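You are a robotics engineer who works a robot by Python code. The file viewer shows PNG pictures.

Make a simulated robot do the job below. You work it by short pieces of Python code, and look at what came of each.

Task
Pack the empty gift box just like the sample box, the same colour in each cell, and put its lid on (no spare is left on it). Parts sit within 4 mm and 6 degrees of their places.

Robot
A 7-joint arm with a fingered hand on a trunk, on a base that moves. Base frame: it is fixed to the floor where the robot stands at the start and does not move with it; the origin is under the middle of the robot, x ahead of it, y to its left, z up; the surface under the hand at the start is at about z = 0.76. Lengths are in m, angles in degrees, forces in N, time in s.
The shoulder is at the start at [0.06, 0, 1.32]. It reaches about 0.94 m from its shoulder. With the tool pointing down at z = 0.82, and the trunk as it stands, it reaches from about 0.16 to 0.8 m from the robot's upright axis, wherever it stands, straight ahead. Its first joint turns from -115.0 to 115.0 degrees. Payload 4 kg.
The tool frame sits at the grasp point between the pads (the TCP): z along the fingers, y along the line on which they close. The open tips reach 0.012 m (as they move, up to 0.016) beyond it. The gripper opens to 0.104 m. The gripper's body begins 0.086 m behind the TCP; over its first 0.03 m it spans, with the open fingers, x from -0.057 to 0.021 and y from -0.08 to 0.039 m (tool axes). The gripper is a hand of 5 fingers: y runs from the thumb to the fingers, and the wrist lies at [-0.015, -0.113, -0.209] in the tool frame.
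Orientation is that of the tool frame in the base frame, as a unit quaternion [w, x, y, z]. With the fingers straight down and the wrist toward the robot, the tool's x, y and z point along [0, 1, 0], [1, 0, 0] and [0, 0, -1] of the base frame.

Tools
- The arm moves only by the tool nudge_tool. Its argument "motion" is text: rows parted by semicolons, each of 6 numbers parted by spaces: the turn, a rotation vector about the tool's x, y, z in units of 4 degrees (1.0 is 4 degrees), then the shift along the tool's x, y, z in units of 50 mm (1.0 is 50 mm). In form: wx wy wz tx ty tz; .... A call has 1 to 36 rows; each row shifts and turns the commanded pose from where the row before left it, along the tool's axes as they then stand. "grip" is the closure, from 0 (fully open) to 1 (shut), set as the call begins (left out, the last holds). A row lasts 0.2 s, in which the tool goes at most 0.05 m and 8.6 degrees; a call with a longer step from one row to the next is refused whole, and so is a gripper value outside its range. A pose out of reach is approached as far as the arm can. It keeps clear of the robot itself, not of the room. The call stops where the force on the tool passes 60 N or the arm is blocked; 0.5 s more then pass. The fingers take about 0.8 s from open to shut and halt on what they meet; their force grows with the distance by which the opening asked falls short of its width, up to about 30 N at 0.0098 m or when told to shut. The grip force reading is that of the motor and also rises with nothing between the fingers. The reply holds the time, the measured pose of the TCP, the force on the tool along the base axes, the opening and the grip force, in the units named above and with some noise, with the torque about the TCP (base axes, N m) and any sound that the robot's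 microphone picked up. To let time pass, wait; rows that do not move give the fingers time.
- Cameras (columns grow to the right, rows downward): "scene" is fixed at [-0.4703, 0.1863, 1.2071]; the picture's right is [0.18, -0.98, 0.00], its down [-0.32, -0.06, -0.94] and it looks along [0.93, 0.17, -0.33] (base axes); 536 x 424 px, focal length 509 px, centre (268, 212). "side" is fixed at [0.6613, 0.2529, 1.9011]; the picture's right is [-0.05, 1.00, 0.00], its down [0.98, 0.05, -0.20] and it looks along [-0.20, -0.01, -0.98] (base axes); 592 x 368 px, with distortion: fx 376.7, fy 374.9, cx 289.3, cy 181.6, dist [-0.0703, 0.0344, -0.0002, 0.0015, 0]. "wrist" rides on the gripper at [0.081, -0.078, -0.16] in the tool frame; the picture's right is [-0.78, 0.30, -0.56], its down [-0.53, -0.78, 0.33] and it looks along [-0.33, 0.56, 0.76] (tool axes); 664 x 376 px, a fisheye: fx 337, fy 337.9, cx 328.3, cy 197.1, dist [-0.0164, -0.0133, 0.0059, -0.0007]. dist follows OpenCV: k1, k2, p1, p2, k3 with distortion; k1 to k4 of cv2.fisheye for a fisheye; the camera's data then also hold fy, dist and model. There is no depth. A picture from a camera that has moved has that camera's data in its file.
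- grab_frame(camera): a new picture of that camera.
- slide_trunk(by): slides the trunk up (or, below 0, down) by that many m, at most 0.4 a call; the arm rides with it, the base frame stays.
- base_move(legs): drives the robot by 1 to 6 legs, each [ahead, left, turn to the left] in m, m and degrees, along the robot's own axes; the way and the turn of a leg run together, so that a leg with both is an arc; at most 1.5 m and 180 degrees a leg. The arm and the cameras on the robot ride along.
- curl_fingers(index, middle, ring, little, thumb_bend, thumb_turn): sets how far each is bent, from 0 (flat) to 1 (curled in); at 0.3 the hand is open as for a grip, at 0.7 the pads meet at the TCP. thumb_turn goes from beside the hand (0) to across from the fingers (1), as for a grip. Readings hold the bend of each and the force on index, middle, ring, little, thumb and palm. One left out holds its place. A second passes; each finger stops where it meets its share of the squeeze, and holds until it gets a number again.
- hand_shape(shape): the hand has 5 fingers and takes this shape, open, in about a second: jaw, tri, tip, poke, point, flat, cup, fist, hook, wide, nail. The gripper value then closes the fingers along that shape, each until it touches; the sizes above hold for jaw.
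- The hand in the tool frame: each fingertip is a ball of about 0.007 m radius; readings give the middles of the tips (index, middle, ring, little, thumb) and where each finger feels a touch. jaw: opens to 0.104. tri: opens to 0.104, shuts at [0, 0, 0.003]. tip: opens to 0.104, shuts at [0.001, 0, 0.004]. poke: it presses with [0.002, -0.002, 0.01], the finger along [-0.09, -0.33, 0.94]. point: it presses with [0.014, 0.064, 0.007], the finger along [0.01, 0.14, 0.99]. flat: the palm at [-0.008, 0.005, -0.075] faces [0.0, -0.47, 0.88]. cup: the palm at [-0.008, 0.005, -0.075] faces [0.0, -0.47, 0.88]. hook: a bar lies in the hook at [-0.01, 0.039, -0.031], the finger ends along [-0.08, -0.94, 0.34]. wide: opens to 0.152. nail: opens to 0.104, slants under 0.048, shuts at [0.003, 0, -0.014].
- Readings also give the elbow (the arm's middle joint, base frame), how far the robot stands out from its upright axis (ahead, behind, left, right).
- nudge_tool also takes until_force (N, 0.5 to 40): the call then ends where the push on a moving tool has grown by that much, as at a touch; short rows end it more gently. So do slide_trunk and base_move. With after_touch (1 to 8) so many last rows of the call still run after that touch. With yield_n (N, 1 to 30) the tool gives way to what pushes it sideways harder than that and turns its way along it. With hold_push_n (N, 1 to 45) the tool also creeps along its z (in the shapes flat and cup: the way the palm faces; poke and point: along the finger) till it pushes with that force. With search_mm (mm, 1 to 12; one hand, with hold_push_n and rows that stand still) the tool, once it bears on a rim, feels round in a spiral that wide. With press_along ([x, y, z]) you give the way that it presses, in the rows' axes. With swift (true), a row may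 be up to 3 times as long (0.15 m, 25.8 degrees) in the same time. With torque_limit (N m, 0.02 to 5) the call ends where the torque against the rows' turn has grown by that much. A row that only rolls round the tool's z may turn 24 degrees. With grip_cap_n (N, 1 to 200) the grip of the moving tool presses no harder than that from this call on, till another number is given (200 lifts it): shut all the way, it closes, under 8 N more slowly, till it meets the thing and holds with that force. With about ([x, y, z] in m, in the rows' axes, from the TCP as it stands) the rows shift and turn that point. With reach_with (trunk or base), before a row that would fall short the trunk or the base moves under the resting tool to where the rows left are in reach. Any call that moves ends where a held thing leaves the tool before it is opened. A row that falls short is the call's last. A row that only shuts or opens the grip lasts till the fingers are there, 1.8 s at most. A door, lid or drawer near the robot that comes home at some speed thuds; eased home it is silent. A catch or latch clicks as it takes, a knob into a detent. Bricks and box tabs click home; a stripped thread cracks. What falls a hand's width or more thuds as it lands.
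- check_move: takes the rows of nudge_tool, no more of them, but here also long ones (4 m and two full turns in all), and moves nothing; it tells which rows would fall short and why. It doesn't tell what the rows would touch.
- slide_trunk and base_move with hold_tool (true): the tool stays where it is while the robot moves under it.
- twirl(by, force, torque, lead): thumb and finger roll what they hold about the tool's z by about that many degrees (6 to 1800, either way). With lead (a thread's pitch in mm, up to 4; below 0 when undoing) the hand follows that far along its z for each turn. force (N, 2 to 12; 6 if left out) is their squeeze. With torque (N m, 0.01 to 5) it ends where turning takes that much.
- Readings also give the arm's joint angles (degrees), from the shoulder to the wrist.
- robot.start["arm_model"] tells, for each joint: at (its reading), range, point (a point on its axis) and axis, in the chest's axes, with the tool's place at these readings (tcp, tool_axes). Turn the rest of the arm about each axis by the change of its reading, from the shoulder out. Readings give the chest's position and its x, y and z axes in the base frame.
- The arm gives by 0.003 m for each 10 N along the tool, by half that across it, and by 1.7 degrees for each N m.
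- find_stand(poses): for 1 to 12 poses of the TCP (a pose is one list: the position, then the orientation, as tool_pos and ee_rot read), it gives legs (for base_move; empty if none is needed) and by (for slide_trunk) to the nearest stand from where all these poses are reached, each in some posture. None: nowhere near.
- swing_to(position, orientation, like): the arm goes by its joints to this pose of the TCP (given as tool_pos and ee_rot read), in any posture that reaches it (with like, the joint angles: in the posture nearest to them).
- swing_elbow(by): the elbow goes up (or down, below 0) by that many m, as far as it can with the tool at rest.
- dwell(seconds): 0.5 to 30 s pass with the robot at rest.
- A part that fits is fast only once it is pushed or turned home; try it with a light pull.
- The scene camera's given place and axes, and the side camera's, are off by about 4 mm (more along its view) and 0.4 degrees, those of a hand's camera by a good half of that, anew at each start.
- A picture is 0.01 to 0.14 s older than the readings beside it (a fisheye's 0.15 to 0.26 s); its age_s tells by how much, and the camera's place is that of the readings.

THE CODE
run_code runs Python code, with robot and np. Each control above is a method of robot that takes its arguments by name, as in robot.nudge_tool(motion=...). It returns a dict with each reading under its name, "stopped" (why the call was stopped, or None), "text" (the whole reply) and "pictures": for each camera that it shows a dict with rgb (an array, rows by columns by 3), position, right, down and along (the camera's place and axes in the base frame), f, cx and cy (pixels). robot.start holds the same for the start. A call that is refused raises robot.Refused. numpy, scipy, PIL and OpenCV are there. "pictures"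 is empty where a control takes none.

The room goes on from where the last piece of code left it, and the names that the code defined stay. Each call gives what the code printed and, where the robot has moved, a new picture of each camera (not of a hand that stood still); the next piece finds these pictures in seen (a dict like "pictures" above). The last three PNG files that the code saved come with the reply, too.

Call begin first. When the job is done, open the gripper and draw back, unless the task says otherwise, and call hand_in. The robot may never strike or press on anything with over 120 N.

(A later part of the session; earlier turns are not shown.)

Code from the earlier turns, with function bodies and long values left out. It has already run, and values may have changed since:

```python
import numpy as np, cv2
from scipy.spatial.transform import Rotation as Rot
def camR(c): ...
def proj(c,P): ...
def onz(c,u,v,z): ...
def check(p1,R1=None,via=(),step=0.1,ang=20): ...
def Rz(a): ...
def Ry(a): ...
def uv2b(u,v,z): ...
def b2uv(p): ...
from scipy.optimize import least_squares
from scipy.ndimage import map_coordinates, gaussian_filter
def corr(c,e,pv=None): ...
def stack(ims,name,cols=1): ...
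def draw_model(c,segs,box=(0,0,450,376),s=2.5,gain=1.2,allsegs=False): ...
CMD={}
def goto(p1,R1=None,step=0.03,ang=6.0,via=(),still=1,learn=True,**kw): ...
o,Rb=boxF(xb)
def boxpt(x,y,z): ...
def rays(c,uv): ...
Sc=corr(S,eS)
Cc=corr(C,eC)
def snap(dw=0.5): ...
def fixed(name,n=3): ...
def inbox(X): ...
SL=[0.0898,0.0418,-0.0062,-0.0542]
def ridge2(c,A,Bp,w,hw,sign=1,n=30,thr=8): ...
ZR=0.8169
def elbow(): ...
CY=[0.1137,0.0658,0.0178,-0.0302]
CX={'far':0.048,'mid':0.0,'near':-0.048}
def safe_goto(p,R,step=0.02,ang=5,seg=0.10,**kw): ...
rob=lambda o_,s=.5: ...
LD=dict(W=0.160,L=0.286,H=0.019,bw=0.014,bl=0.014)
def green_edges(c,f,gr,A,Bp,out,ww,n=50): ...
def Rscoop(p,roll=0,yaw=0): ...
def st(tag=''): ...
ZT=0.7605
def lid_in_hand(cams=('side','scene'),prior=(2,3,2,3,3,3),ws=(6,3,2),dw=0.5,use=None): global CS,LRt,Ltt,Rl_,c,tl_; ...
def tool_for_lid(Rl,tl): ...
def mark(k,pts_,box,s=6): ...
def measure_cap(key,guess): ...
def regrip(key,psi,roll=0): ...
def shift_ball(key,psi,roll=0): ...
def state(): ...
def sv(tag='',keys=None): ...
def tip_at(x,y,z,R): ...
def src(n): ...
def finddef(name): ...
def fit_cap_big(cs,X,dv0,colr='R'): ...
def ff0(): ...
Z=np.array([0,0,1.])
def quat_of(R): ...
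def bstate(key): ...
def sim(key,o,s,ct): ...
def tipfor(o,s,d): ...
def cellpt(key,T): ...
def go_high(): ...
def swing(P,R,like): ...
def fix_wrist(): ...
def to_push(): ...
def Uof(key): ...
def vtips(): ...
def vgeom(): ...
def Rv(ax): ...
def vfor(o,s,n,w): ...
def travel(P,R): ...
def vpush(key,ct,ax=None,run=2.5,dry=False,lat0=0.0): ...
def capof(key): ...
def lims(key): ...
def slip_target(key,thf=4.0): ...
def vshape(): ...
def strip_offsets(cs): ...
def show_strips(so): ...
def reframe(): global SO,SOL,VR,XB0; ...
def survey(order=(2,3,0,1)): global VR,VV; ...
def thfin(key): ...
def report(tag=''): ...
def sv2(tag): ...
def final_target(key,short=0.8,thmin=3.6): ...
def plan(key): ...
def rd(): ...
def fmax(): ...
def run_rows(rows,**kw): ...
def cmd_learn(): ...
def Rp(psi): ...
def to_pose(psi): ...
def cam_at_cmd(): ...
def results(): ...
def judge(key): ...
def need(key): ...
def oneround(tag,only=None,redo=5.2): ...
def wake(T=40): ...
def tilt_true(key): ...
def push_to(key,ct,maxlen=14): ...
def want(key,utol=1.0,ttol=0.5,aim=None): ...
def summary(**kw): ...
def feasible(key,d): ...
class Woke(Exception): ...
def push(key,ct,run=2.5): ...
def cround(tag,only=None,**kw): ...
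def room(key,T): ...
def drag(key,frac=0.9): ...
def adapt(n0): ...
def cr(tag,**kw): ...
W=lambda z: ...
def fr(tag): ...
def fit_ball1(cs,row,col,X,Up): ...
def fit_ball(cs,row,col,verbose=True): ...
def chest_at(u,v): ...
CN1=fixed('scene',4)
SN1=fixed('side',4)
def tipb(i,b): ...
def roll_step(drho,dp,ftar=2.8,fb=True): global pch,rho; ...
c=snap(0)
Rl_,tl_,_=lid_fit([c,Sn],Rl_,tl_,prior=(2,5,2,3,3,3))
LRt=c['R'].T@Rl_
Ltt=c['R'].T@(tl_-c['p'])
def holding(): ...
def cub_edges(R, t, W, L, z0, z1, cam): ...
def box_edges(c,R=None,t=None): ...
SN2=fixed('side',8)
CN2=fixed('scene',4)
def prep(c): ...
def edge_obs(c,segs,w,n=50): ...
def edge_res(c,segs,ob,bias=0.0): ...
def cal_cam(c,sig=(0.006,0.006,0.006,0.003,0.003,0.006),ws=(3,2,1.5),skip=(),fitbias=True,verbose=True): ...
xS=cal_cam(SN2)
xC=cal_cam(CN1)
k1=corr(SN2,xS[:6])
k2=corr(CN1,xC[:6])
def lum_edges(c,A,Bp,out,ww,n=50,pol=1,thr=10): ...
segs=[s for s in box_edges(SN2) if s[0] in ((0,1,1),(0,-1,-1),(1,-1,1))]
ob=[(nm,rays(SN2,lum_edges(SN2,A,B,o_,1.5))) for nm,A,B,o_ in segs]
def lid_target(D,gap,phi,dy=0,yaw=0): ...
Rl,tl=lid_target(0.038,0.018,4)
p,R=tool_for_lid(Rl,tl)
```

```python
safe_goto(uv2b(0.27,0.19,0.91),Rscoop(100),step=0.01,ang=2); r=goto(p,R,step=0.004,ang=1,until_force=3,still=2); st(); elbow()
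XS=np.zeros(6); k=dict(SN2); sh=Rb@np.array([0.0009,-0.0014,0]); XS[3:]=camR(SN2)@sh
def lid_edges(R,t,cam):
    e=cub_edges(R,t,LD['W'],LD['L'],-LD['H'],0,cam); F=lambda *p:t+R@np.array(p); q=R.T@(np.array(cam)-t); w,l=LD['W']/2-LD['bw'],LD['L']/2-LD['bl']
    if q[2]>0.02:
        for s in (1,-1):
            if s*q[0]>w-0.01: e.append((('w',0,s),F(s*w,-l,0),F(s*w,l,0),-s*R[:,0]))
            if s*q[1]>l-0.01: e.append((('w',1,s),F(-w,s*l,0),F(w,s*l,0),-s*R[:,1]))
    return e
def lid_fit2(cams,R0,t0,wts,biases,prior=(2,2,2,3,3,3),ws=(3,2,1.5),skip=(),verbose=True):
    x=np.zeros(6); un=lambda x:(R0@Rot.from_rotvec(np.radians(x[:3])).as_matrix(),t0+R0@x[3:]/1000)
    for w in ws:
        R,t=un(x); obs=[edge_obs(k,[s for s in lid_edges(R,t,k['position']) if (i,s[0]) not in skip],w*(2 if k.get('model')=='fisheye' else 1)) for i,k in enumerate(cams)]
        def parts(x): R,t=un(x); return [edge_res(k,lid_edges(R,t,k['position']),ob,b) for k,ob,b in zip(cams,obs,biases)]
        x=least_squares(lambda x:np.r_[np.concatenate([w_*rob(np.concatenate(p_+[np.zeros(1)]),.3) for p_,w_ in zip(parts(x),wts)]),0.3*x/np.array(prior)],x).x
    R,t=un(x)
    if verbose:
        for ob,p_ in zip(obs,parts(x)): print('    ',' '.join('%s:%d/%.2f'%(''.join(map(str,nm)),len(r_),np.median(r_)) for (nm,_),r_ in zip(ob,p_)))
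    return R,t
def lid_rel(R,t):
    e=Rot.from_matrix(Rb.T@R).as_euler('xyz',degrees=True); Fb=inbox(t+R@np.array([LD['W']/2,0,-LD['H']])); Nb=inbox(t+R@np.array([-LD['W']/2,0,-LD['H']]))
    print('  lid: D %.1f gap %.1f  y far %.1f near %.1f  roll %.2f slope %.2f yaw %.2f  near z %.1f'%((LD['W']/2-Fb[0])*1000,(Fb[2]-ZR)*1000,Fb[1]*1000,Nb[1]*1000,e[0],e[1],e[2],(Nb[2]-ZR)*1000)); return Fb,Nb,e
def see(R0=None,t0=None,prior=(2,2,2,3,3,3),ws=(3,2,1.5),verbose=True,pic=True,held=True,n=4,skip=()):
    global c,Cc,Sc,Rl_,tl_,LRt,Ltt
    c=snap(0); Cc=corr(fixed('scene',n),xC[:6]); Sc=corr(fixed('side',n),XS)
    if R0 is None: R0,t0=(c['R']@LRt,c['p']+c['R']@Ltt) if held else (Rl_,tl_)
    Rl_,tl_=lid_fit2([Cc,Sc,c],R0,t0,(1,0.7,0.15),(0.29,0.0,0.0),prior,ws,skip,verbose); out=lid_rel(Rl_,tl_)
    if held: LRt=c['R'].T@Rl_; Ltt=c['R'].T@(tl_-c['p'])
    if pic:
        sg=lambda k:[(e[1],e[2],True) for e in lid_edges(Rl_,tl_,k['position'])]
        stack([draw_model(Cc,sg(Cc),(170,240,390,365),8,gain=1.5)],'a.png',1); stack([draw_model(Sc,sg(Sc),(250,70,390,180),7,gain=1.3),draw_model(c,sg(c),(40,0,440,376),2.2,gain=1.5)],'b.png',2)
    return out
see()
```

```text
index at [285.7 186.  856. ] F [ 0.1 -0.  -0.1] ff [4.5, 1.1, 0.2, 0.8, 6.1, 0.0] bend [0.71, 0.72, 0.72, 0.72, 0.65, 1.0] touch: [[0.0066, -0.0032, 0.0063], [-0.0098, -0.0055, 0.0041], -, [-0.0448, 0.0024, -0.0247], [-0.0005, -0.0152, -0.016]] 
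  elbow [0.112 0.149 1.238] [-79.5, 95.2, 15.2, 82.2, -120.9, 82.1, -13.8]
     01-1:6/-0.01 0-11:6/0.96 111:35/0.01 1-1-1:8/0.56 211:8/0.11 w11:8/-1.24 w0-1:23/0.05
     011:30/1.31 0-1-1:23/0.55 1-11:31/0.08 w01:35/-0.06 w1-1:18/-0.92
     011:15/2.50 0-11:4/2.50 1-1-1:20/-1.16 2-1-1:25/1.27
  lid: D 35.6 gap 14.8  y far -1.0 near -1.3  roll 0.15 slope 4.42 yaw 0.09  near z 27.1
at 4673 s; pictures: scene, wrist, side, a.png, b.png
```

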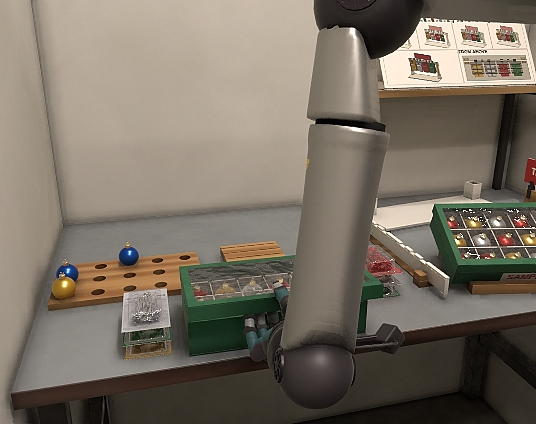

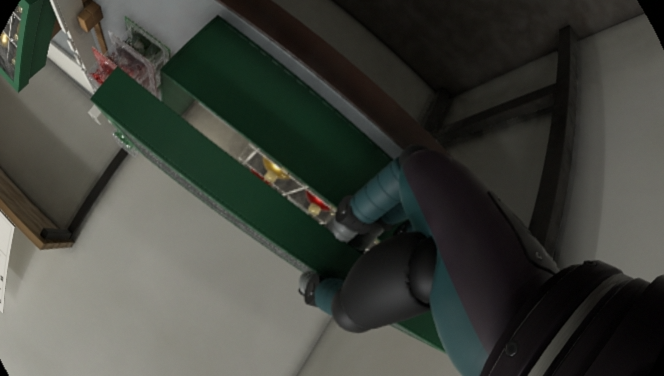

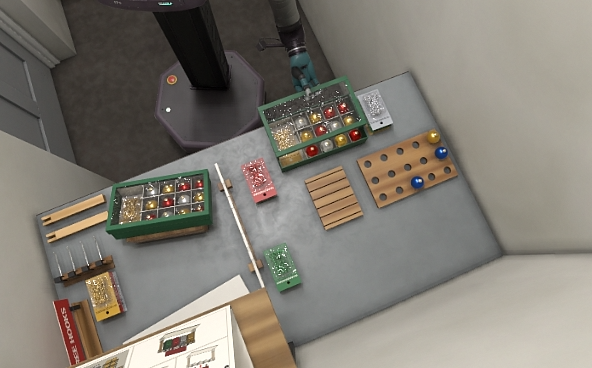

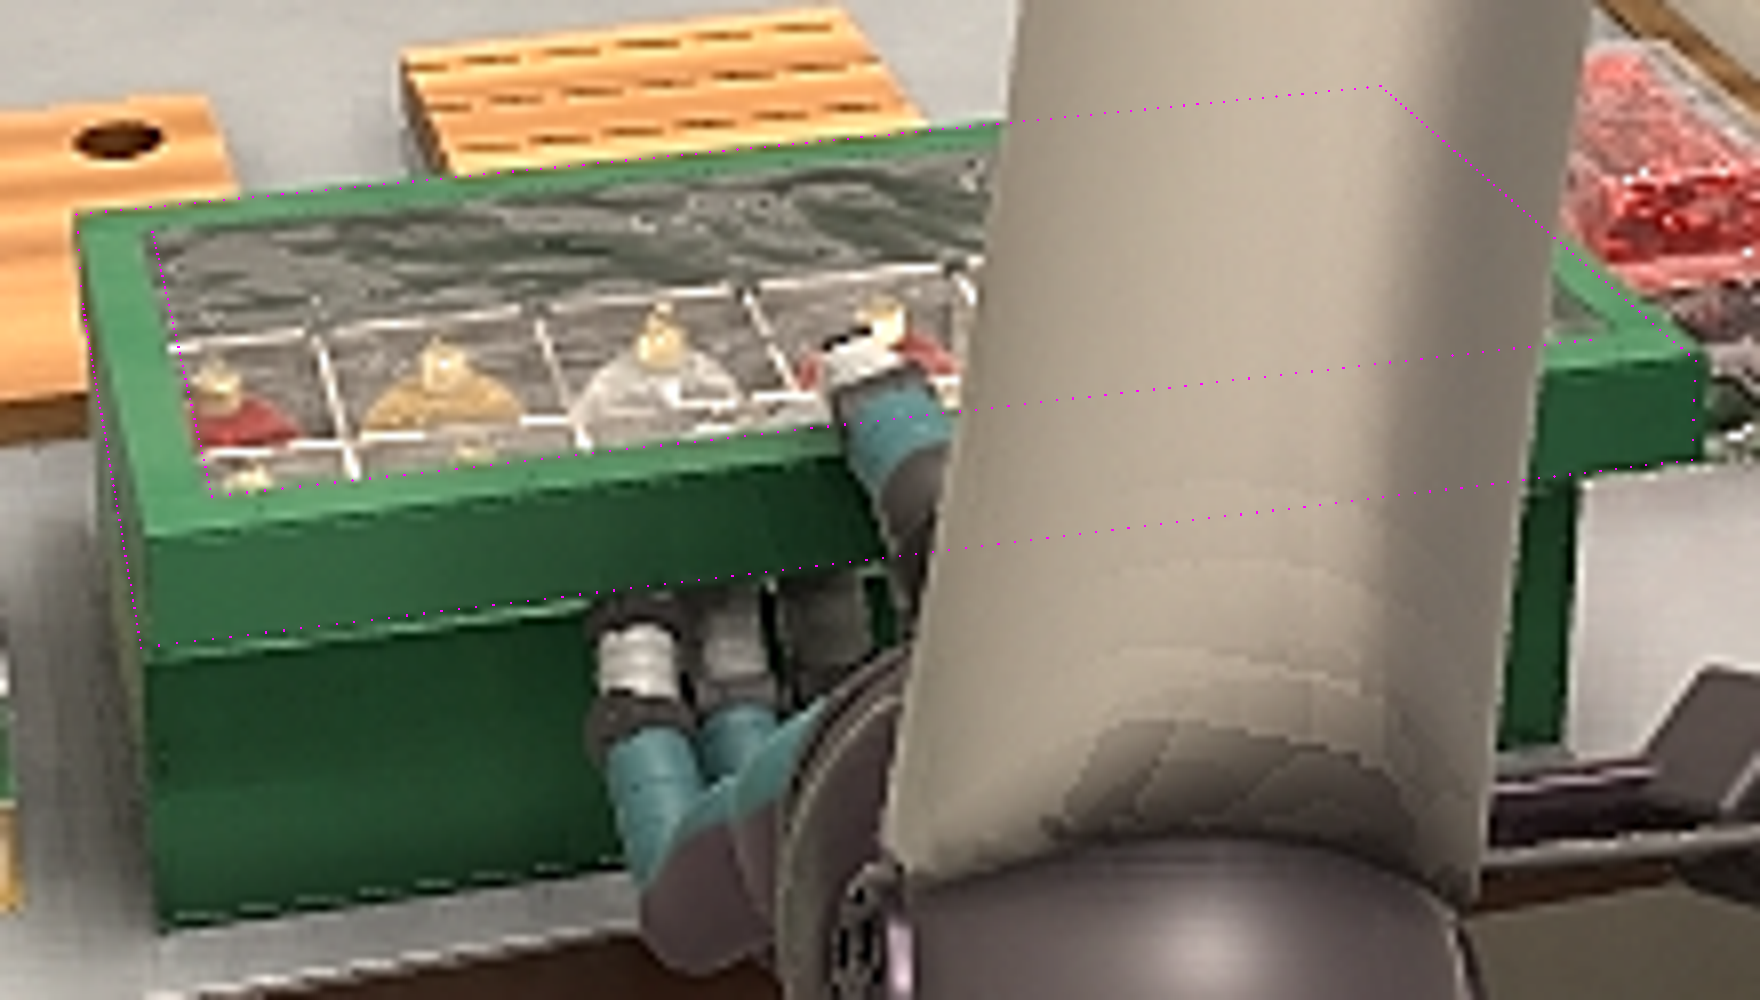

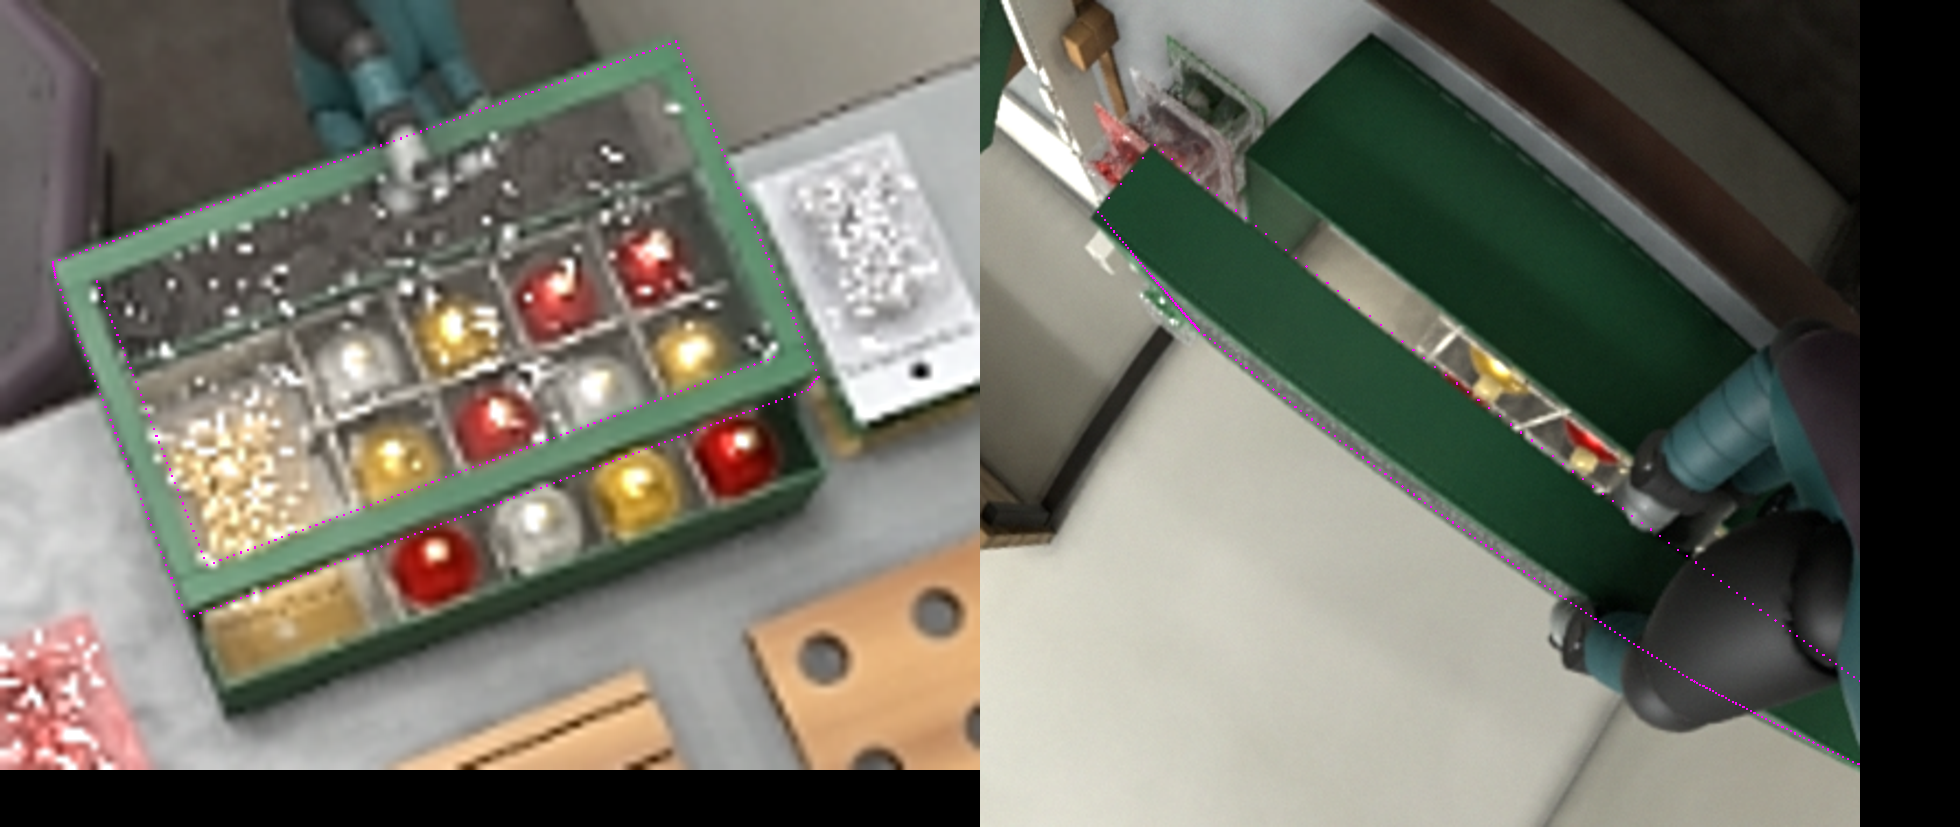

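```python
def box_edges_w():
    P=boxpt; X_,Y_=Rb[:,0],Rb[:,1]
    return [('nb',P(-.077,-.14,ZT),P(-.077,.02,ZT),-Z-X_),('rv',P(-.077,-.14,ZT+.004),P(-.077,-.14,ZR),-Y_),('rt',P(-.077,-.14,ZR),P(-.035,-.14,ZR),-Y_+Z),('nti',P(-.074,-.10,ZR),P(-.074,.0,ZR),Z+X_)]
def cal_wrist(c,ws=(10,5,2),verbose=True,use=None):
    x=np.zeros(6); sg=np.array([.005,.005,.005,.003,.003,.003]); segs=[s for s in box_edges_w() if use is None or s[0] in use]
    for w in ws:
        k=corr(c,x); ob=edge_obs(k,segs,w); x=least_squares(lambda x:np.r_[rob(np.concatenate(edge_res(corr(c,x),segs,ob)),.4),x/sg*0.6],x,x_scale=sg).x
    k=corr(c,x)
    if verbose: print('  wrist',np.degrees(x[:3]).round(2),(Rb.T@(k['position']-c['position'])*1000).round(1),' '.join('%s:%d/%.2f'%(nm,len(r_),np.median(r_)) for (nm,_),r_ in zip(ob,edge_res(k,segs,ob))))
    return k
kw_=cal_wrist(c)
def fit_all(cams,R0,t0,wts,biases,dims=False,ws=(3,2,1.5),prior=(2,2,2,3,3,3),skip=()):
    global LD
    L0=dict(LD); x=np.zeros(9); pr=np.r_[prior,[3,3,0.5] if dims else [1e-3]*3]
    def un(x):
        LD.update(W=L0['W']+x[6]/1000,L=L0['L']+x[7]/1000,H=L0['H']+x[8]/1000); return R0@Rot.from_rotvec(np.radians(x[:3])).as_matrix(),t0+R0@x[3:6]/1000
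    for w in ws:
        R,t=un(x); obs=[edge_obs(k,[s for s in lid_edges(R,t,k['position']) if (i,s[0]) not in skip and not (i==0 and s[0] in (('w',1,1),(1,-1,-1)))],w*(2 if k.get('model')=='fisheye' else 1)) for i,k in enumerate(cams)]
        def parts(x): R,t=un(x); return [edge_res(k,lid_edges(R,t,k['position']),ob,b) for k,ob,b in zip(cams,obs,biases)]
        x=least_squares(lambda x:np.r_[np.concatenate([w_*rob(np.concatenate(p_+[np.zeros(1)]),.3) for p_,w_ in zip(parts(x),wts)]),0.3*x/pr],x).x
    for ob,p_ in zip(obs,parts(x)): print('    ',' '.join('%s:%d/%.2f'%(''.join(map(str,nm)),len(r_),np.median(r_)) for (nm,_),r_ in zip(ob,p_)))
    R,t=un(x); lid_rel(R,t); print('   dims',x[6:].round(1)); LD.update(L0); return R,t
R1,t1=fit_all([Cc,Sc,kw_],Rl_,tl_,(1,0.25,0.7),(0.29,0,0)); R2,t2=fit_all([Cc,Sc,kw_],Rl_,tl_,(1,0.25,0.7),(0.29,0,0),dims=True)
sg=[(e[1],e[2],True) for e in lid_edges(R1,t1,kw_['position'])+box_edges_w()]
draw_model(kw_,sg,(70,0,400,260),5,gain=2).save('a.png')
```

```text
wrist [-0.1  -0.15  0.09] [ 0.3 -1.  -1.1] nb:13/-0.03 rv:44/-0.03 rt:4/0.65 nti:28/-0.09
     01-1:4/-0.04 0-11:10/0.23 111:35/-0.01 211:8/0.43 2-1-1:7/0.36 w0-1:22/0.10
     011:29/1.60 0-1-1:23/0.29 1-11:34/0.13 w01:34/-0.27 w1-1:18/-0.50
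     011:15/-0.16 0-11:24/0.33 1-1-1:19/2.52 2-1-1:26/-0.00
  lid: D 36.0 gap 15.0  y far -1.5 near -2.9  roll 0.20 slope 4.49 yaw 0.53  near z 27.6
   dims [0. 0. 0.]
     01-1:5/-0.03 0-11:10/0.42 111:35/-0.02 211:8/-0.02 2-1-1:6/0.31 w0-1:23/0.01
     011:31/1.28 0-1-1:23/0.17 11-1:4/0.52 1-11:31/-0.03 w01:33/-0.16 w1-1:20/-0.41
     011:14/0.13 0-11:26/0.06 1-1-1:18/0.06 2-1-1:27/-0.09
  lid: D 36.0 gap 13.5  y far -1.5 near -1.8  roll 0.08 slope 4.58 yaw 0.09  near z 26.4
   dims [0.6 1.2 1.3]
at 4673 s; pictures: a.png
```

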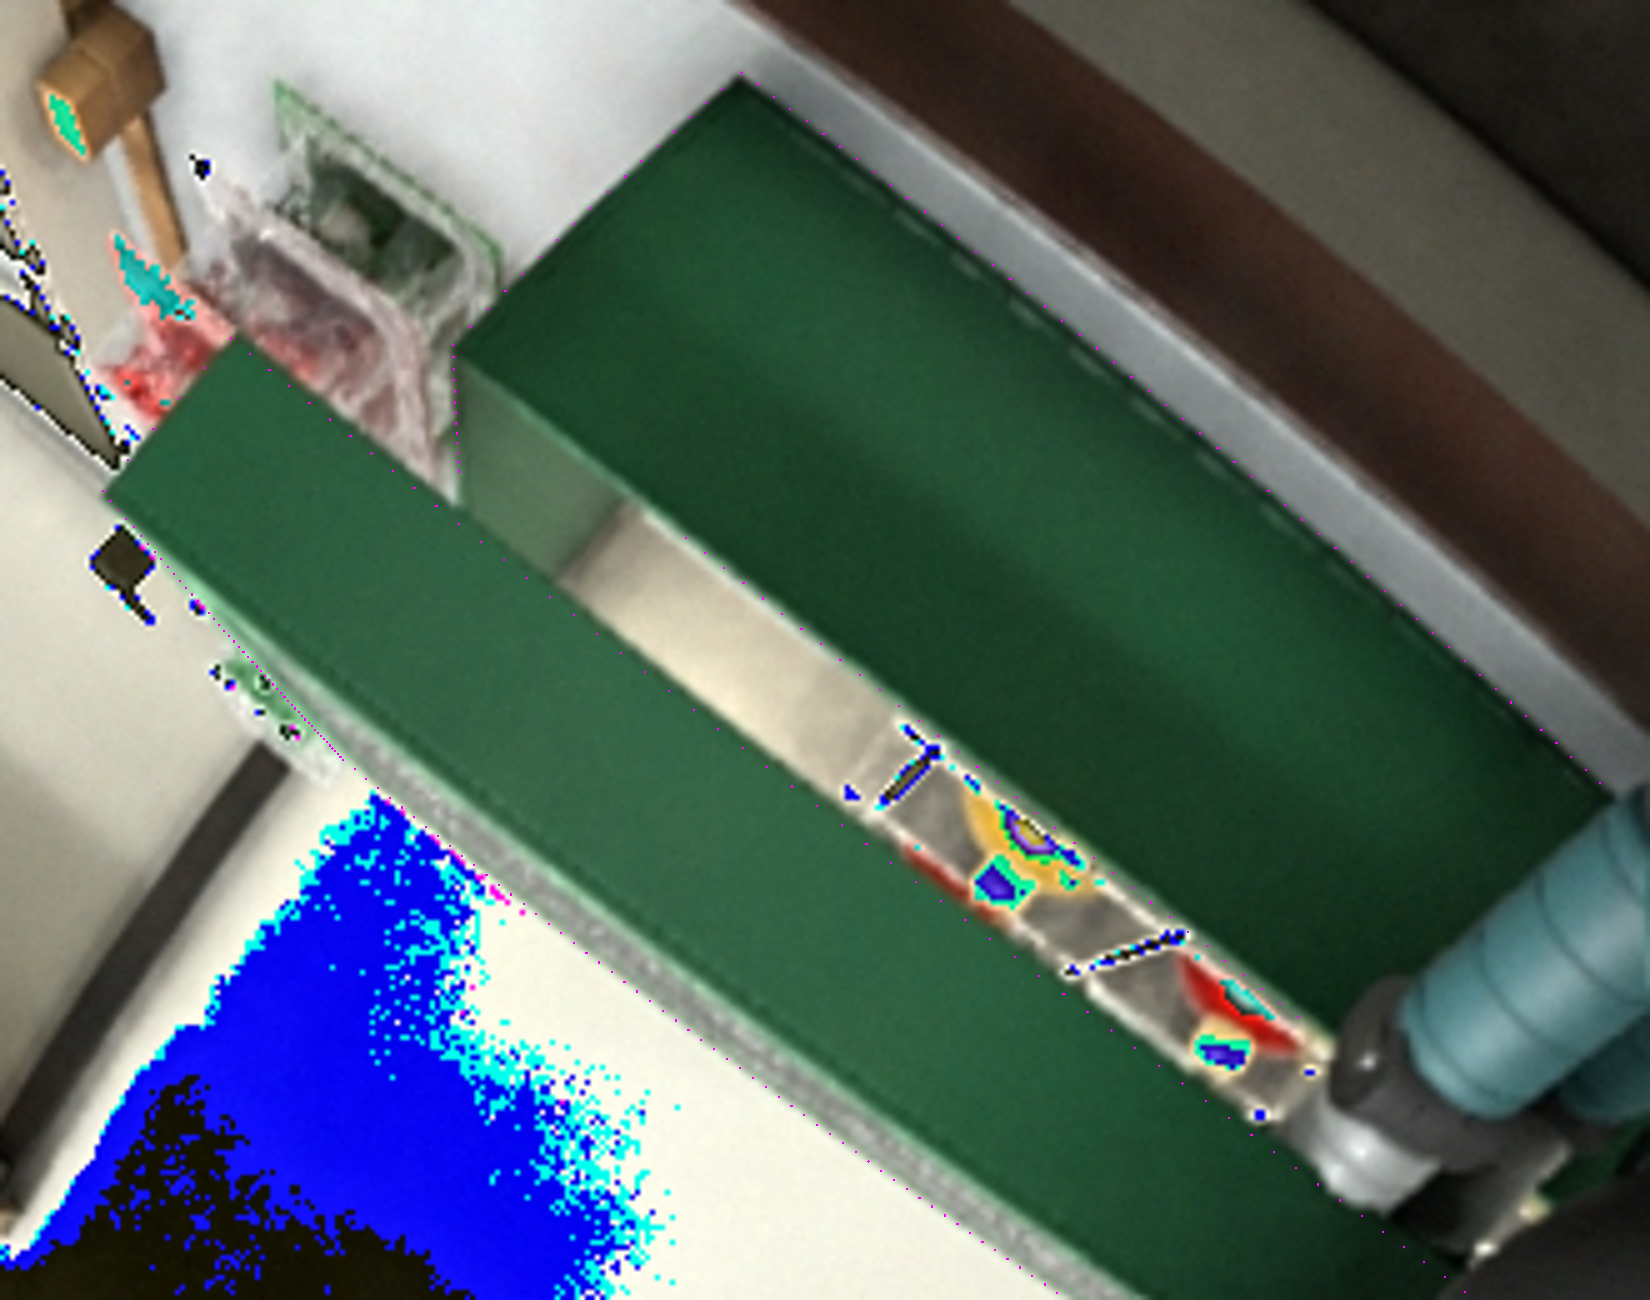

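```python
LD.update(W=0.1612,L=0.2875,H=0.0211); Rl_,tl_=R2,t2; LRt=c['R'].T@Rl_; Ltt=c['R'].T@(tl_-c['p'])
def see(R0=None,t0=None,prior=(2,2,2,3,3,3),ws=(3,2,1.5),held=True,n=4,pic=False,use=None,wts=(1,0.25,0.7)):
    global c,Cc,Sc,kw_,Rl_,tl_,LRt,Ltt
    c=snap(0); Cc=corr(fixed('scene',n),xC[:6]); Sc=corr(fixed('side',2),XS); kw_=cal_wrist(c,use=use)
    if R0 is None: R0,t0=(c['R']@LRt,c['p']+c['R']@Ltt) if held else (Rl_,tl_)
    Rl_,tl_=fit_all([Cc,Sc,kw_],R0,t0,wts,(0.29,0,0),ws=ws,prior=prior)
    if held: LRt=c['R'].T@Rl_; Ltt=c['R'].T@(tl_-c['p'])
    if pic:
        sg=lambda k:[(e[1],e[2],True) for e in lid_edges(Rl_,tl_,k['position'])]
        draw_model(Cc,sg(Cc),(170,240,390,365),8,gain=1.5).save('a.png'); stack([draw_model(Sc,sg(Sc),(250,70,390,180),7,gain=1.3),draw_model(kw_,sg(kw_),(40,0,440,376),2.2,gain=1.5)],'b.png',2)
def move_lid(Rt,tt,step=0.002,**kw):
    dR=Rt@Rl_.T; return goto(tt+dR@(CMD['p']-tl_),dR@CMD['R'],step=step,ang=0.7,still=2,learn=False,**kw)
r=move_lid(*lid_target(0.043,0.006,3.0)); st(); elbow(); see(pic=True)
```

```text
index at [279.4 189.  845.5] F [-0.3  0.2 -0.5] ff [4.5, 1.1, 0.3, 0.6, 6.0, 0.1] bend [0.71, 0.72, 0.72, 0.72, 0.65, 1.0] touch: [[0.0066, -0.0021, 0.0063], [-0.0095, -0.0051, 0.0043], -, [-0.0447, 0.0018, -0.025], [0.0, -0.0154, -0.0174]] 
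  elbow [0.101 0.15  1.223] [-81.2, 98.2, 14.9, 78.8, -120.2, 83.6, -13.8]
  wrist [ 0.09 -0.05 -0.23] [ 0.  -0.4 -1.4] nb:36/0.00 rv:37/0.01 nti:25/-0.00
     01-1:16/-0.89 0-11:8/0.60 111:36/-0.05 211:8/-0.13 2-1-1:7/0.38 w0-1:21/-0.19
     011:29/1.19 0-1-1:22/0.61 1-11:10/-0.39 211:6/0.00 w01:31/0.38 w1-1:11/-0.19
     011:19/1.08 0-11:24/0.11 1-1-1:18/0.14 2-1-1:28/-0.21
  lid: D 41.5 gap 6.0  y far 1.5 near -0.0  roll 0.09 slope 2.97 yaw 0.53  near z 14.3
   dims [-0. -0.  0.]
at 4675 s; pictures: scene, wrist, side, a.png, b.png
```

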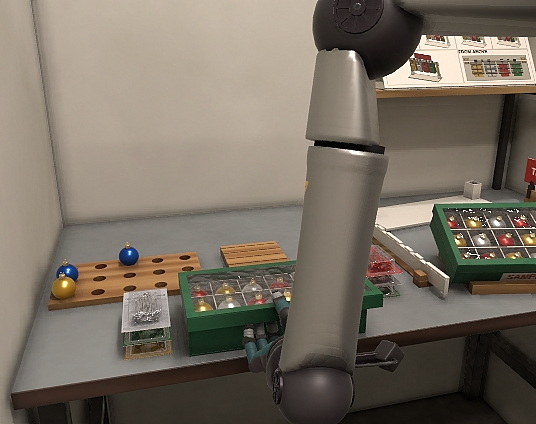

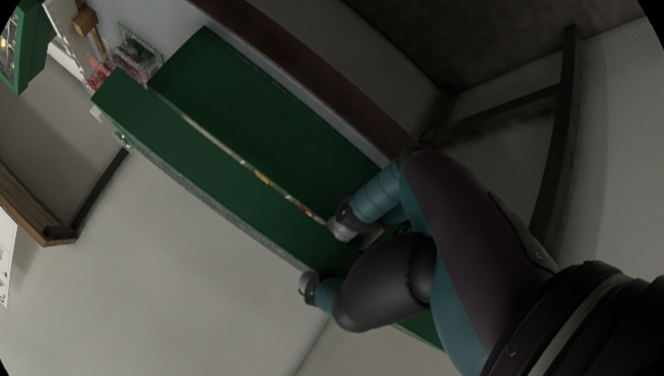

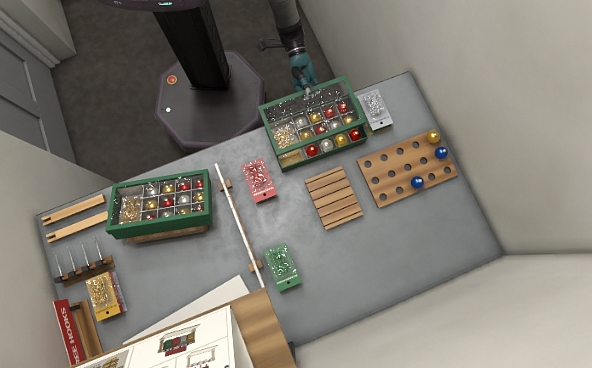

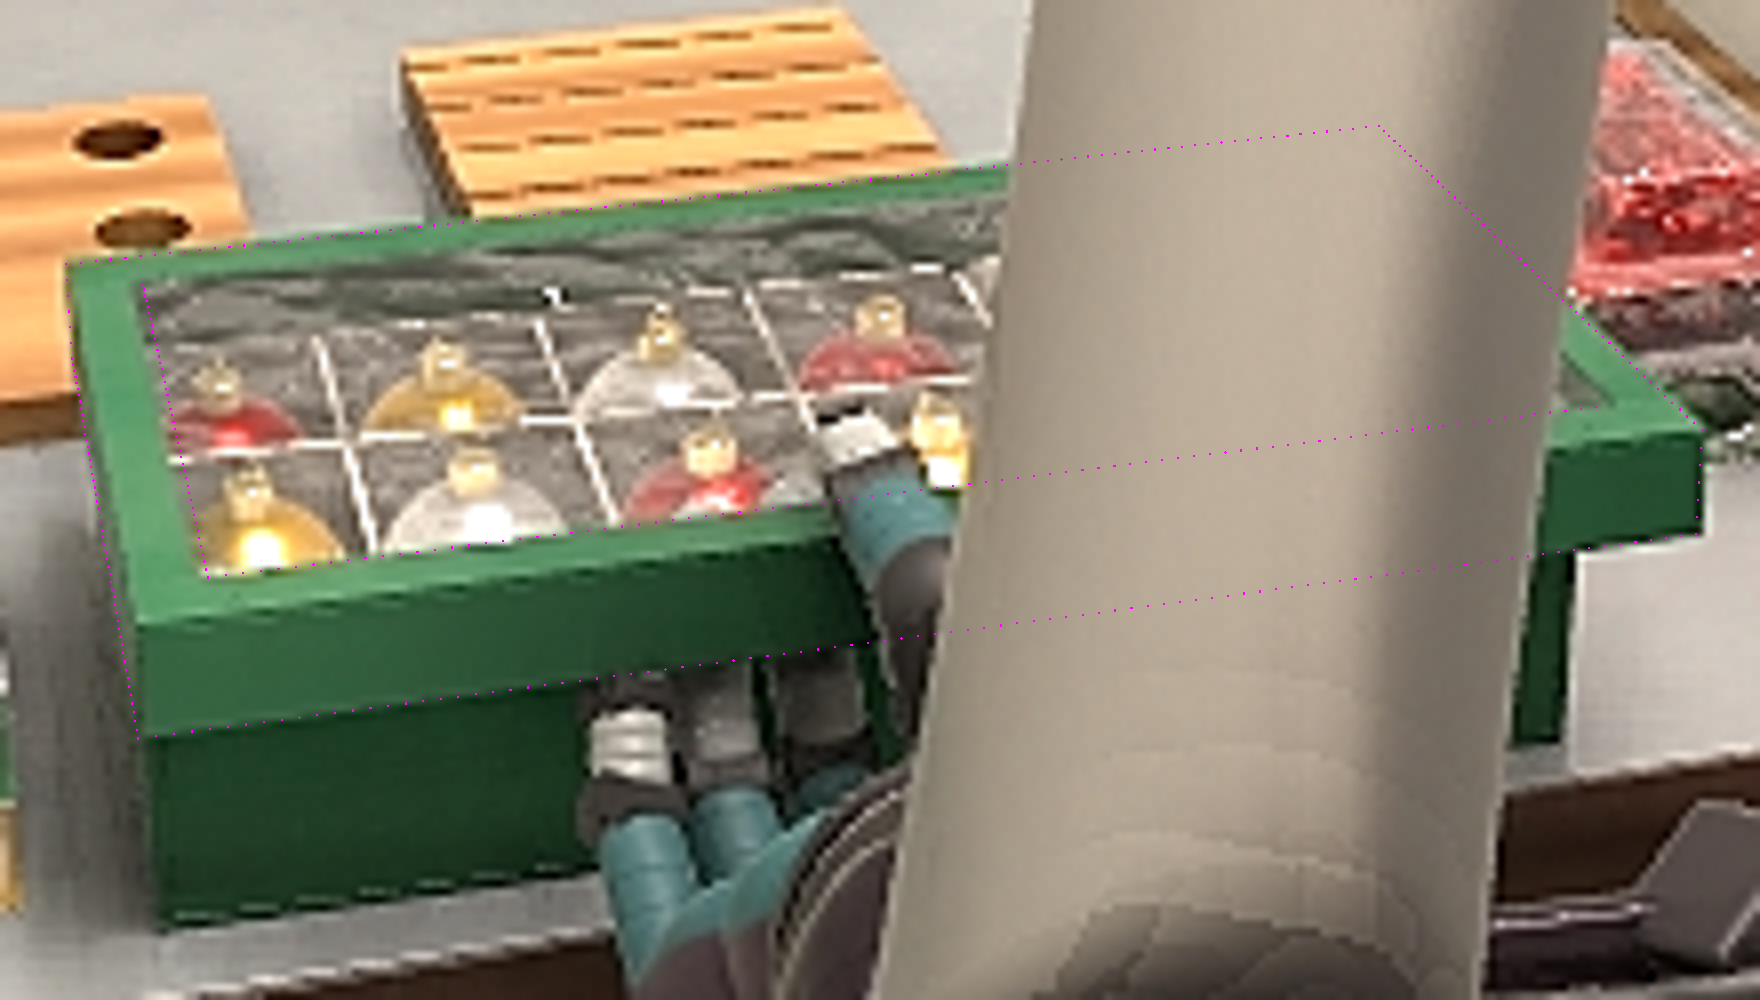

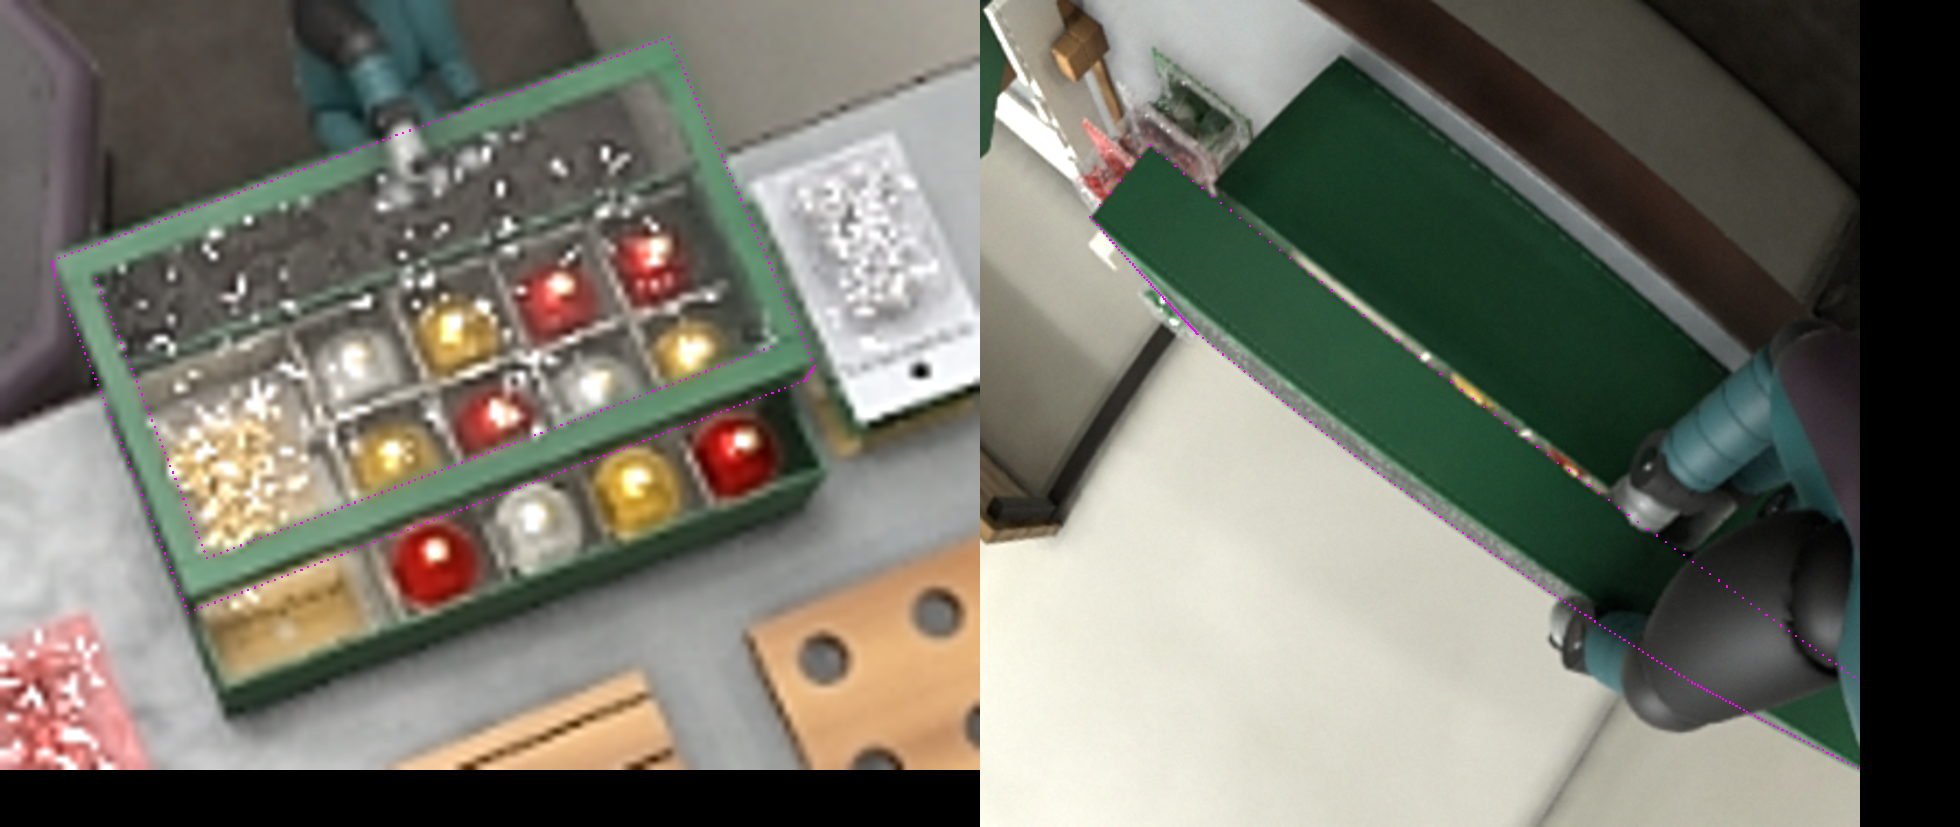

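```python
def line_fit(c,q,z,ax):
    P=np.array([inbox(onz(c,*qq,zz)) for qq,zz in zip(q,np.broadcast_to(z,len(q)))])*1000; a,b=P[:,1-ax],P[:,ax]
    s=least_squares(lambda x:rob((b-x[0]-x[1]*a)/1.0,.5),[np.median(b),0]).x; return s[0],np.degrees(s[1])*(-1 if ax==0 else 1),len(q)
k=corr(SN2,XS)
print('far bottom',np.round(line_fit(k,lum_edges(k,boxpt(.077,-.14,ZT),boxpt(.077,.14,ZT),Rb[:,0]-Z,1.5,n=80),ZT,0),2))
for sg in (1,-1):
    q=ridge2(k,boxpt(sg*.024,-.05,0.8022),boxpt(sg*.024,.13,0.8022),2,1.6,1,80,10); tr=np.polyfit(np.array(CY)*1000,[SO[('x',sg,i)] for i in range(4)],1)
    print('long',sg,np.round(line_fit(k,q,0.8022,0),2),'true',round(sg*24+tr[1],2),round(-np.degrees(tr[0]),2))
for y in SL: print('short',np.round(line_fit(k,ridge2(k,boxpt(-.068,y,0.8022),boxpt(.05,y,0.8022),2,1.6,1,50,10),0.8022,1),2))
def border(c,R,t,ax,sg):
    f,gr=prep(c); W,L=LD['W']/2-LD['bw']/2,LD['L']/2-LD['bl']/2; F=lambda *p:t+R@np.array(p); out=[]; zs=[]
    for s in np.linspace(-.88,.88,70 if ax==0 else 40):
        P0=F(sg*W,s*L,0) if ax==0 else F(s*W,sg*L,0); o_=np.linspace(-.014,.014,57); Pp=P0+R[:,ax]*o_[:,None]; q=proj(c,Pp); g=map_coordinates(gr,[q[:,1],q[:,0]],order=1); gg=map_coordinates(f[...,1],[q[:,1],q[:,0]],order=1)
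        if g[28]<30: continue
        w=np.clip(g-0.55*g[22:35].max(),0,None); m=(w*o_).sum()/w.sum(); out.append(proj(c,(P0+R[:,ax]*m)[None])[0]); zs.append(P0[2])
    return line_fit(c,out,np.array(zs),ax)
def borders(c): 
    b=[border(c,Rl_,tl_,a,s) for a in (0,1) for s in (1,-1)]; print('  borders far/near/left/right',np.round(b,2).tolist(),'mid y %.2f'%((b[2][0]+b[3][0])/2)); return b
borders(corr(fixed('side',8),XS))
```

```text
far bottom [79.22 -0.4  79.  ]
long 1 [24.12 -1.22 72.  ] true 24.25 -0.92
long -1 [-24.44  -1.04  76.  ] true -24.06 -0.68
short [90.93 -0.1  45.  ]
short [42.78 -0.29 39.  ]
short [-5.07 -0.3  46.  ]
short [-54.09  -0.37  46.  ]
Traceback (most recent call last):
  File "code241", line 19, in <module>
    borders(corr(fixed('side',8),XS))
    ~~~~~~~^^^^^^^^^^^^^^^^^^^^^^^^^^
  File "code241", line 18, in borders
    b=[border(c,Rl_,tl_,a,s) for a in (0,1) for s in (1,-1)]; print('  borders far/near/left/right',np.round(b,2).tolist(),'mid y %.2f'%((b[2][0]+b[3][0])/2)); return b
       ~~~~~~^^^^^^^^^^^^^^^
  File "code241", line 16, in border
    return line_fit(c,out,np.array(zs),ax)
  File "code241", line 2, in line_fit
    P=np.array([inbox(onz(c,*qq,zz)) for qq,zz in zip(q,np.broadcast_to(z,len(q)))])*1000; a,b=P[:,1-ax],P[:,ax]
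                                                                                               ~^^^^^^^^
IndexError: too many indices for array: array is 1-dimensional, but 2 were indexed
at 4675 s; pictures: none, as the robot has not moved
```

```python
def side_cal(c):
    k=corr(c,XS); Rr=Rz(0.33); o_=boxpt(0,0.03,0); d=dict(k); d['position']=o_+Rr@(k['position']-o_); d['right'],d['down'],d['along']=camR(k)@Rr.T; return d
exec(finddef('border').split('\n',1)[1].replace('g[28]<30','g[28]<15'))
exec(finddef('see').split('\n',1)[1].replace("Sc=corr(fixed('side',2),XS)","Sc=side_cal(fixed('side',4))").replace("ws=ws,prior=prior)","ws=ws,prior=prior,skip=((2,(0,1,1)),(1,(0,1,1)))); borders(Sc)"))
for i in range(2): see()
```

```text
wrist [ 0.06 -0.03 -0.23] [-0.1 -0.1 -1.3] nb:34/0.00 rv:35/-0.00 nti:25/-0.02
     01-1:19/-0.55 0-11:7/0.56 111:36/0.03 211:8/0.06 2-1-1:7/0.45 w0-1:20/-0.18
     0-1-1:22/0.46 1-11:7/-1.03 w01:31/0.87 w1-1:11/0.04
     0-11:25/0.07 1-1-1:19/0.01 2-1-1:27/-0.12
  lid: D 39.9 gap 5.4  y far 1.1 near -1.0  roll -0.09 slope 2.97 yaw 0.76  near z 13.7
   dims [-0. -0. -0.]
  borders far/near/left/right [[32.42, 0.87, 70.0], [-115.3, 0.9, 62.0], [140.3, 1.04, 40.0], [-136.2, 0.5, 40.0]] mid y 2.05
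  wrist [ 0.08 -0.05 -0.23] [-0.1 -0.3 -1.3] nb:28/0.01 rv:33/0.01 nti:26/-0.01
     01-1:20/-0.54 0-11:7/0.61 111:36/-0.00 211:8/0.09 2-1-1:7/0.36 w0-1:21/-0.18
     0-1-1:21/0.47 1-11:8/-0.95 w01:31/0.81 w1-1:11/-0.19
     0-11:24/0.00 1-1-1:18/-0.05 2-1-1:27/-0.19
  lid: D 39.9 gap 5.4  y far 1.0 near -1.0  roll -0.12 slope 2.95 yaw 0.74  near z 13.7
   dims [-0. -0. -0.]
  borders far/near/left/right [[32.37, 0.87, 70.0], [-115.3, 0.91, 62.0], [140.35, 1.04, 40.0], [-136.23, 0.45, 40.0]] mid y 2.06
at 4675 s; pictures: none, as the robot has not moved
```

```python
r=move_lid(*lid_target(0.043,0.0035,3.0,dy=0.0002,yaw=-0.05)); st(); see()
for i in range(4):
    Fb,Nb,e=lid_rel(Rl_,tl_); yn=Fb[1]+(Nb[1]-Fb[1])*0.72
    if max(abs(Fb[1]-0.0002),abs(yn-0.0002))<0.00055 and abs(e[0])<0.35 and Fb[2]-ZR<0.0045: break
    Rt,tt=lid_target(0.043,0.0035,3.0,dy=0.0002,yaw=-0.05); dR=Rot.from_rotvec(0.7*Rot.from_matrix(Rt@Rl_.T).as_rotvec()).as_matrix()
    r=move_lid(dR@Rl_,tl_+0.7*(tt-tl_)); see()
st()
```

```text
index at [276.8 190.4 843.2] F [-0.3  0.4 -0.1] ff [4.5, 1.0, 0.4, 0.6, 6.1, 0.0] bend [0.71, 0.72, 0.72, 0.72, 0.65, 1.0] touch: [[0.0061, -0.0026, 0.0065], [-0.0099, -0.0054, 0.0041], -, [-0.0457, 0.0025, -0.0252], [-0.0001, -0.0154, -0.0169]] 
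  wrist [-0.06 -0.06  0.13] [-0.5 -0.2 -0.8] nb:25/-0.01 rv:34/-0.00
     01-1:20/-0.06 0-11:7/0.31 111:34/-0.01 211:8/0.10 2-1-1:8/0.21 w0-1:23/-0.02
     0-1-1:23/0.52 1-11:18/0.06 211:4/-0.13 w01:31/-0.14 w1-1:13/0.09
     0-11:24/0.14 1-1-1:4/0.88 2-1-1:28/-0.01
  lid: D 45.0 gap 4.6  y far 0.2 near 1.5  roll -0.08 slope 3.19 yaw -0.46  near z 13.5
   dims [-0. -0.  0.]
  borders far/near/left/right [[29.9, 0.09, 70.0], [-117.52, 0.01, 63.0], [139.71, 0.41, 40.0], [-136.7, -0.45, 40.0]] mid y 1.51
  lid: D 45.0 gap 4.6  y far 0.2 near 1.5  roll -0.08 slope 3.19 yaw -0.46  near z 13.5
  wrist [-0.02 -0.01 -0.04] [-0.4  0.  -0.9] nb:22/-0.02 rv:28/-0.01
     01-1:14/-0.79 0-11:7/0.41 111:34/-0.01 211:8/0.09 2-1-1:8/0.32 w0-1:21/-0.00
     0-1-1:22/0.21 1-11:19/-0.24 w01:30/0.05 w1-1:11/-0.02
     0-11:19/0.13 1-1-1:5/0.89 2-1-1:28/-0.09
  lid: D 43.0 gap 2.8  y far -1.5 near 0.1  roll -0.11 slope 3.36 yaw -0.57  near z 12.2
   dims [-0. -0.  0.]
  borders far/near/left/right [[31.01, -0.07, 70.0], [-116.32, -0.07, 63.0], [138.05, 0.26, 40.0], [-138.03, -0.31, 40.0]] mid y 0.01
  lid: D 43.0 gap 2.8  y far -1.5 near 0.1  roll -0.11 slope 3.36 yaw -0.57  near z 12.2
  wrist [-0.05 -0.01 -0.09] [-0.9 -0.3 -1.6] nb:21/0.01 rv:30/0.01
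     01-1:21/-0.17 0-11:7/0.23 111:35/-0.02 211:8/0.07 2-1-1:8/0.12 w0-1:19/-0.16
     0-1-1:22/0.37 1-11:5/-0.75 211:4/-0.25 w01:29/0.85 w1-1:13/0.31
     0-11:17/0.00 1-1-1:5/1.64 2-1-1:27/-0.11
  lid: D 41.9 gap 3.4  y far 0.7 near -1.1  roll 0.44 slope 2.95 yaw 0.65  near z 11.7
   dims [-0. -0.  0.]
  borders far/near/left/right [[30.68, 0.44, 70.0], [-116.82, 0.37, 63.0], [139.86, 0.74, 40.0], [-136.4, 0.01, 40.0]] mid y 1.73
  lid: D 41.9 gap 3.4  y far 0.7 near -1.1  roll 0.44 slope 2.95 yaw 0.65  near z 11.7
  wrist [-0.03 -0.02  0.01] [-0.4 -0.1 -0.7] nb:18/0.02 rv:30/0.03
     01-1:25/-0.15 0-11:8/0.23 111:34/-0.02 211:8/0.14 2-1-1:8/0.26 w0-1:21/-0.06
     0-1-1:20/0.58 1-11:4/-0.20 w01:31/0.58 w1-1:10/-0.09
     0-11:23/0.12 1-1-1:4/1.53 2-1-1:27/-0.12
  lid: D 42.6 gap 4.4  y far 1.7 near 0.5  roll 0.22 slope 2.79 yaw 0.42  near z 12.2
   dims [-0. -0.  0.]
  borders far/near/left/right [[30.15, 0.45, 70.0], [-117.37, 0.43, 62.0], [140.93, 0.72, 40.0], [-135.37, 0.13, 40.0]] mid y 2.78
  lid: D 42.6 gap 4.4  y far 1.7 near 0.5  roll 0.22 slope 2.79 yaw 0.42  near z 12.2
  wrist [ 0.01 -0.03 -0.03] [-0.4  0.3 -0.9] nb:28/-0.00 rv:33/-0.01
     01-1:20/-0.08 0-11:6/0.76 111:33/-0.08 211:8/0.12 2-1-1:8/0.36 w0-1:22/-0.02
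     0-1-1:22/0.59 1-11:13/-0.29 w01:32/0.39 w1-1:10/0.00
     0-11:25/0.25 1-1-1:4/0.75 2-1-1:28/-0.10
  lid: D 43.0 gap 4.6  y far 0.0 near 1.6  roll -0.38 slope 2.85 yaw -0.54  near z 12.6
   dims [-0. -0.  0.]
  borders far/near/left/right [[30.45, 0.05, 70.0], [-117.16, -0.03, 63.0], [139.92, 0.31, 40.0], [-136.61, -0.49, 40.0]] mid y 1.65
 index at [277.3 190.5 843.3] F [-0.2  0.1 -0.7] ff [4.6, 1.0, 0.4, 0.6, 6.1, 0.0] bend [0.71, 0.72, 0.72, 0.72, 0.65, 1.0] touch: [[0.0061, -0.0032, 0.006], [-0.0106, -0.0052, 0.0037], -, [-0.0451, 0.0016, -0.0252], [0.0004, -0.0146, -0.0175]]
at 4679 s; pictures: scene, wrist, side
```

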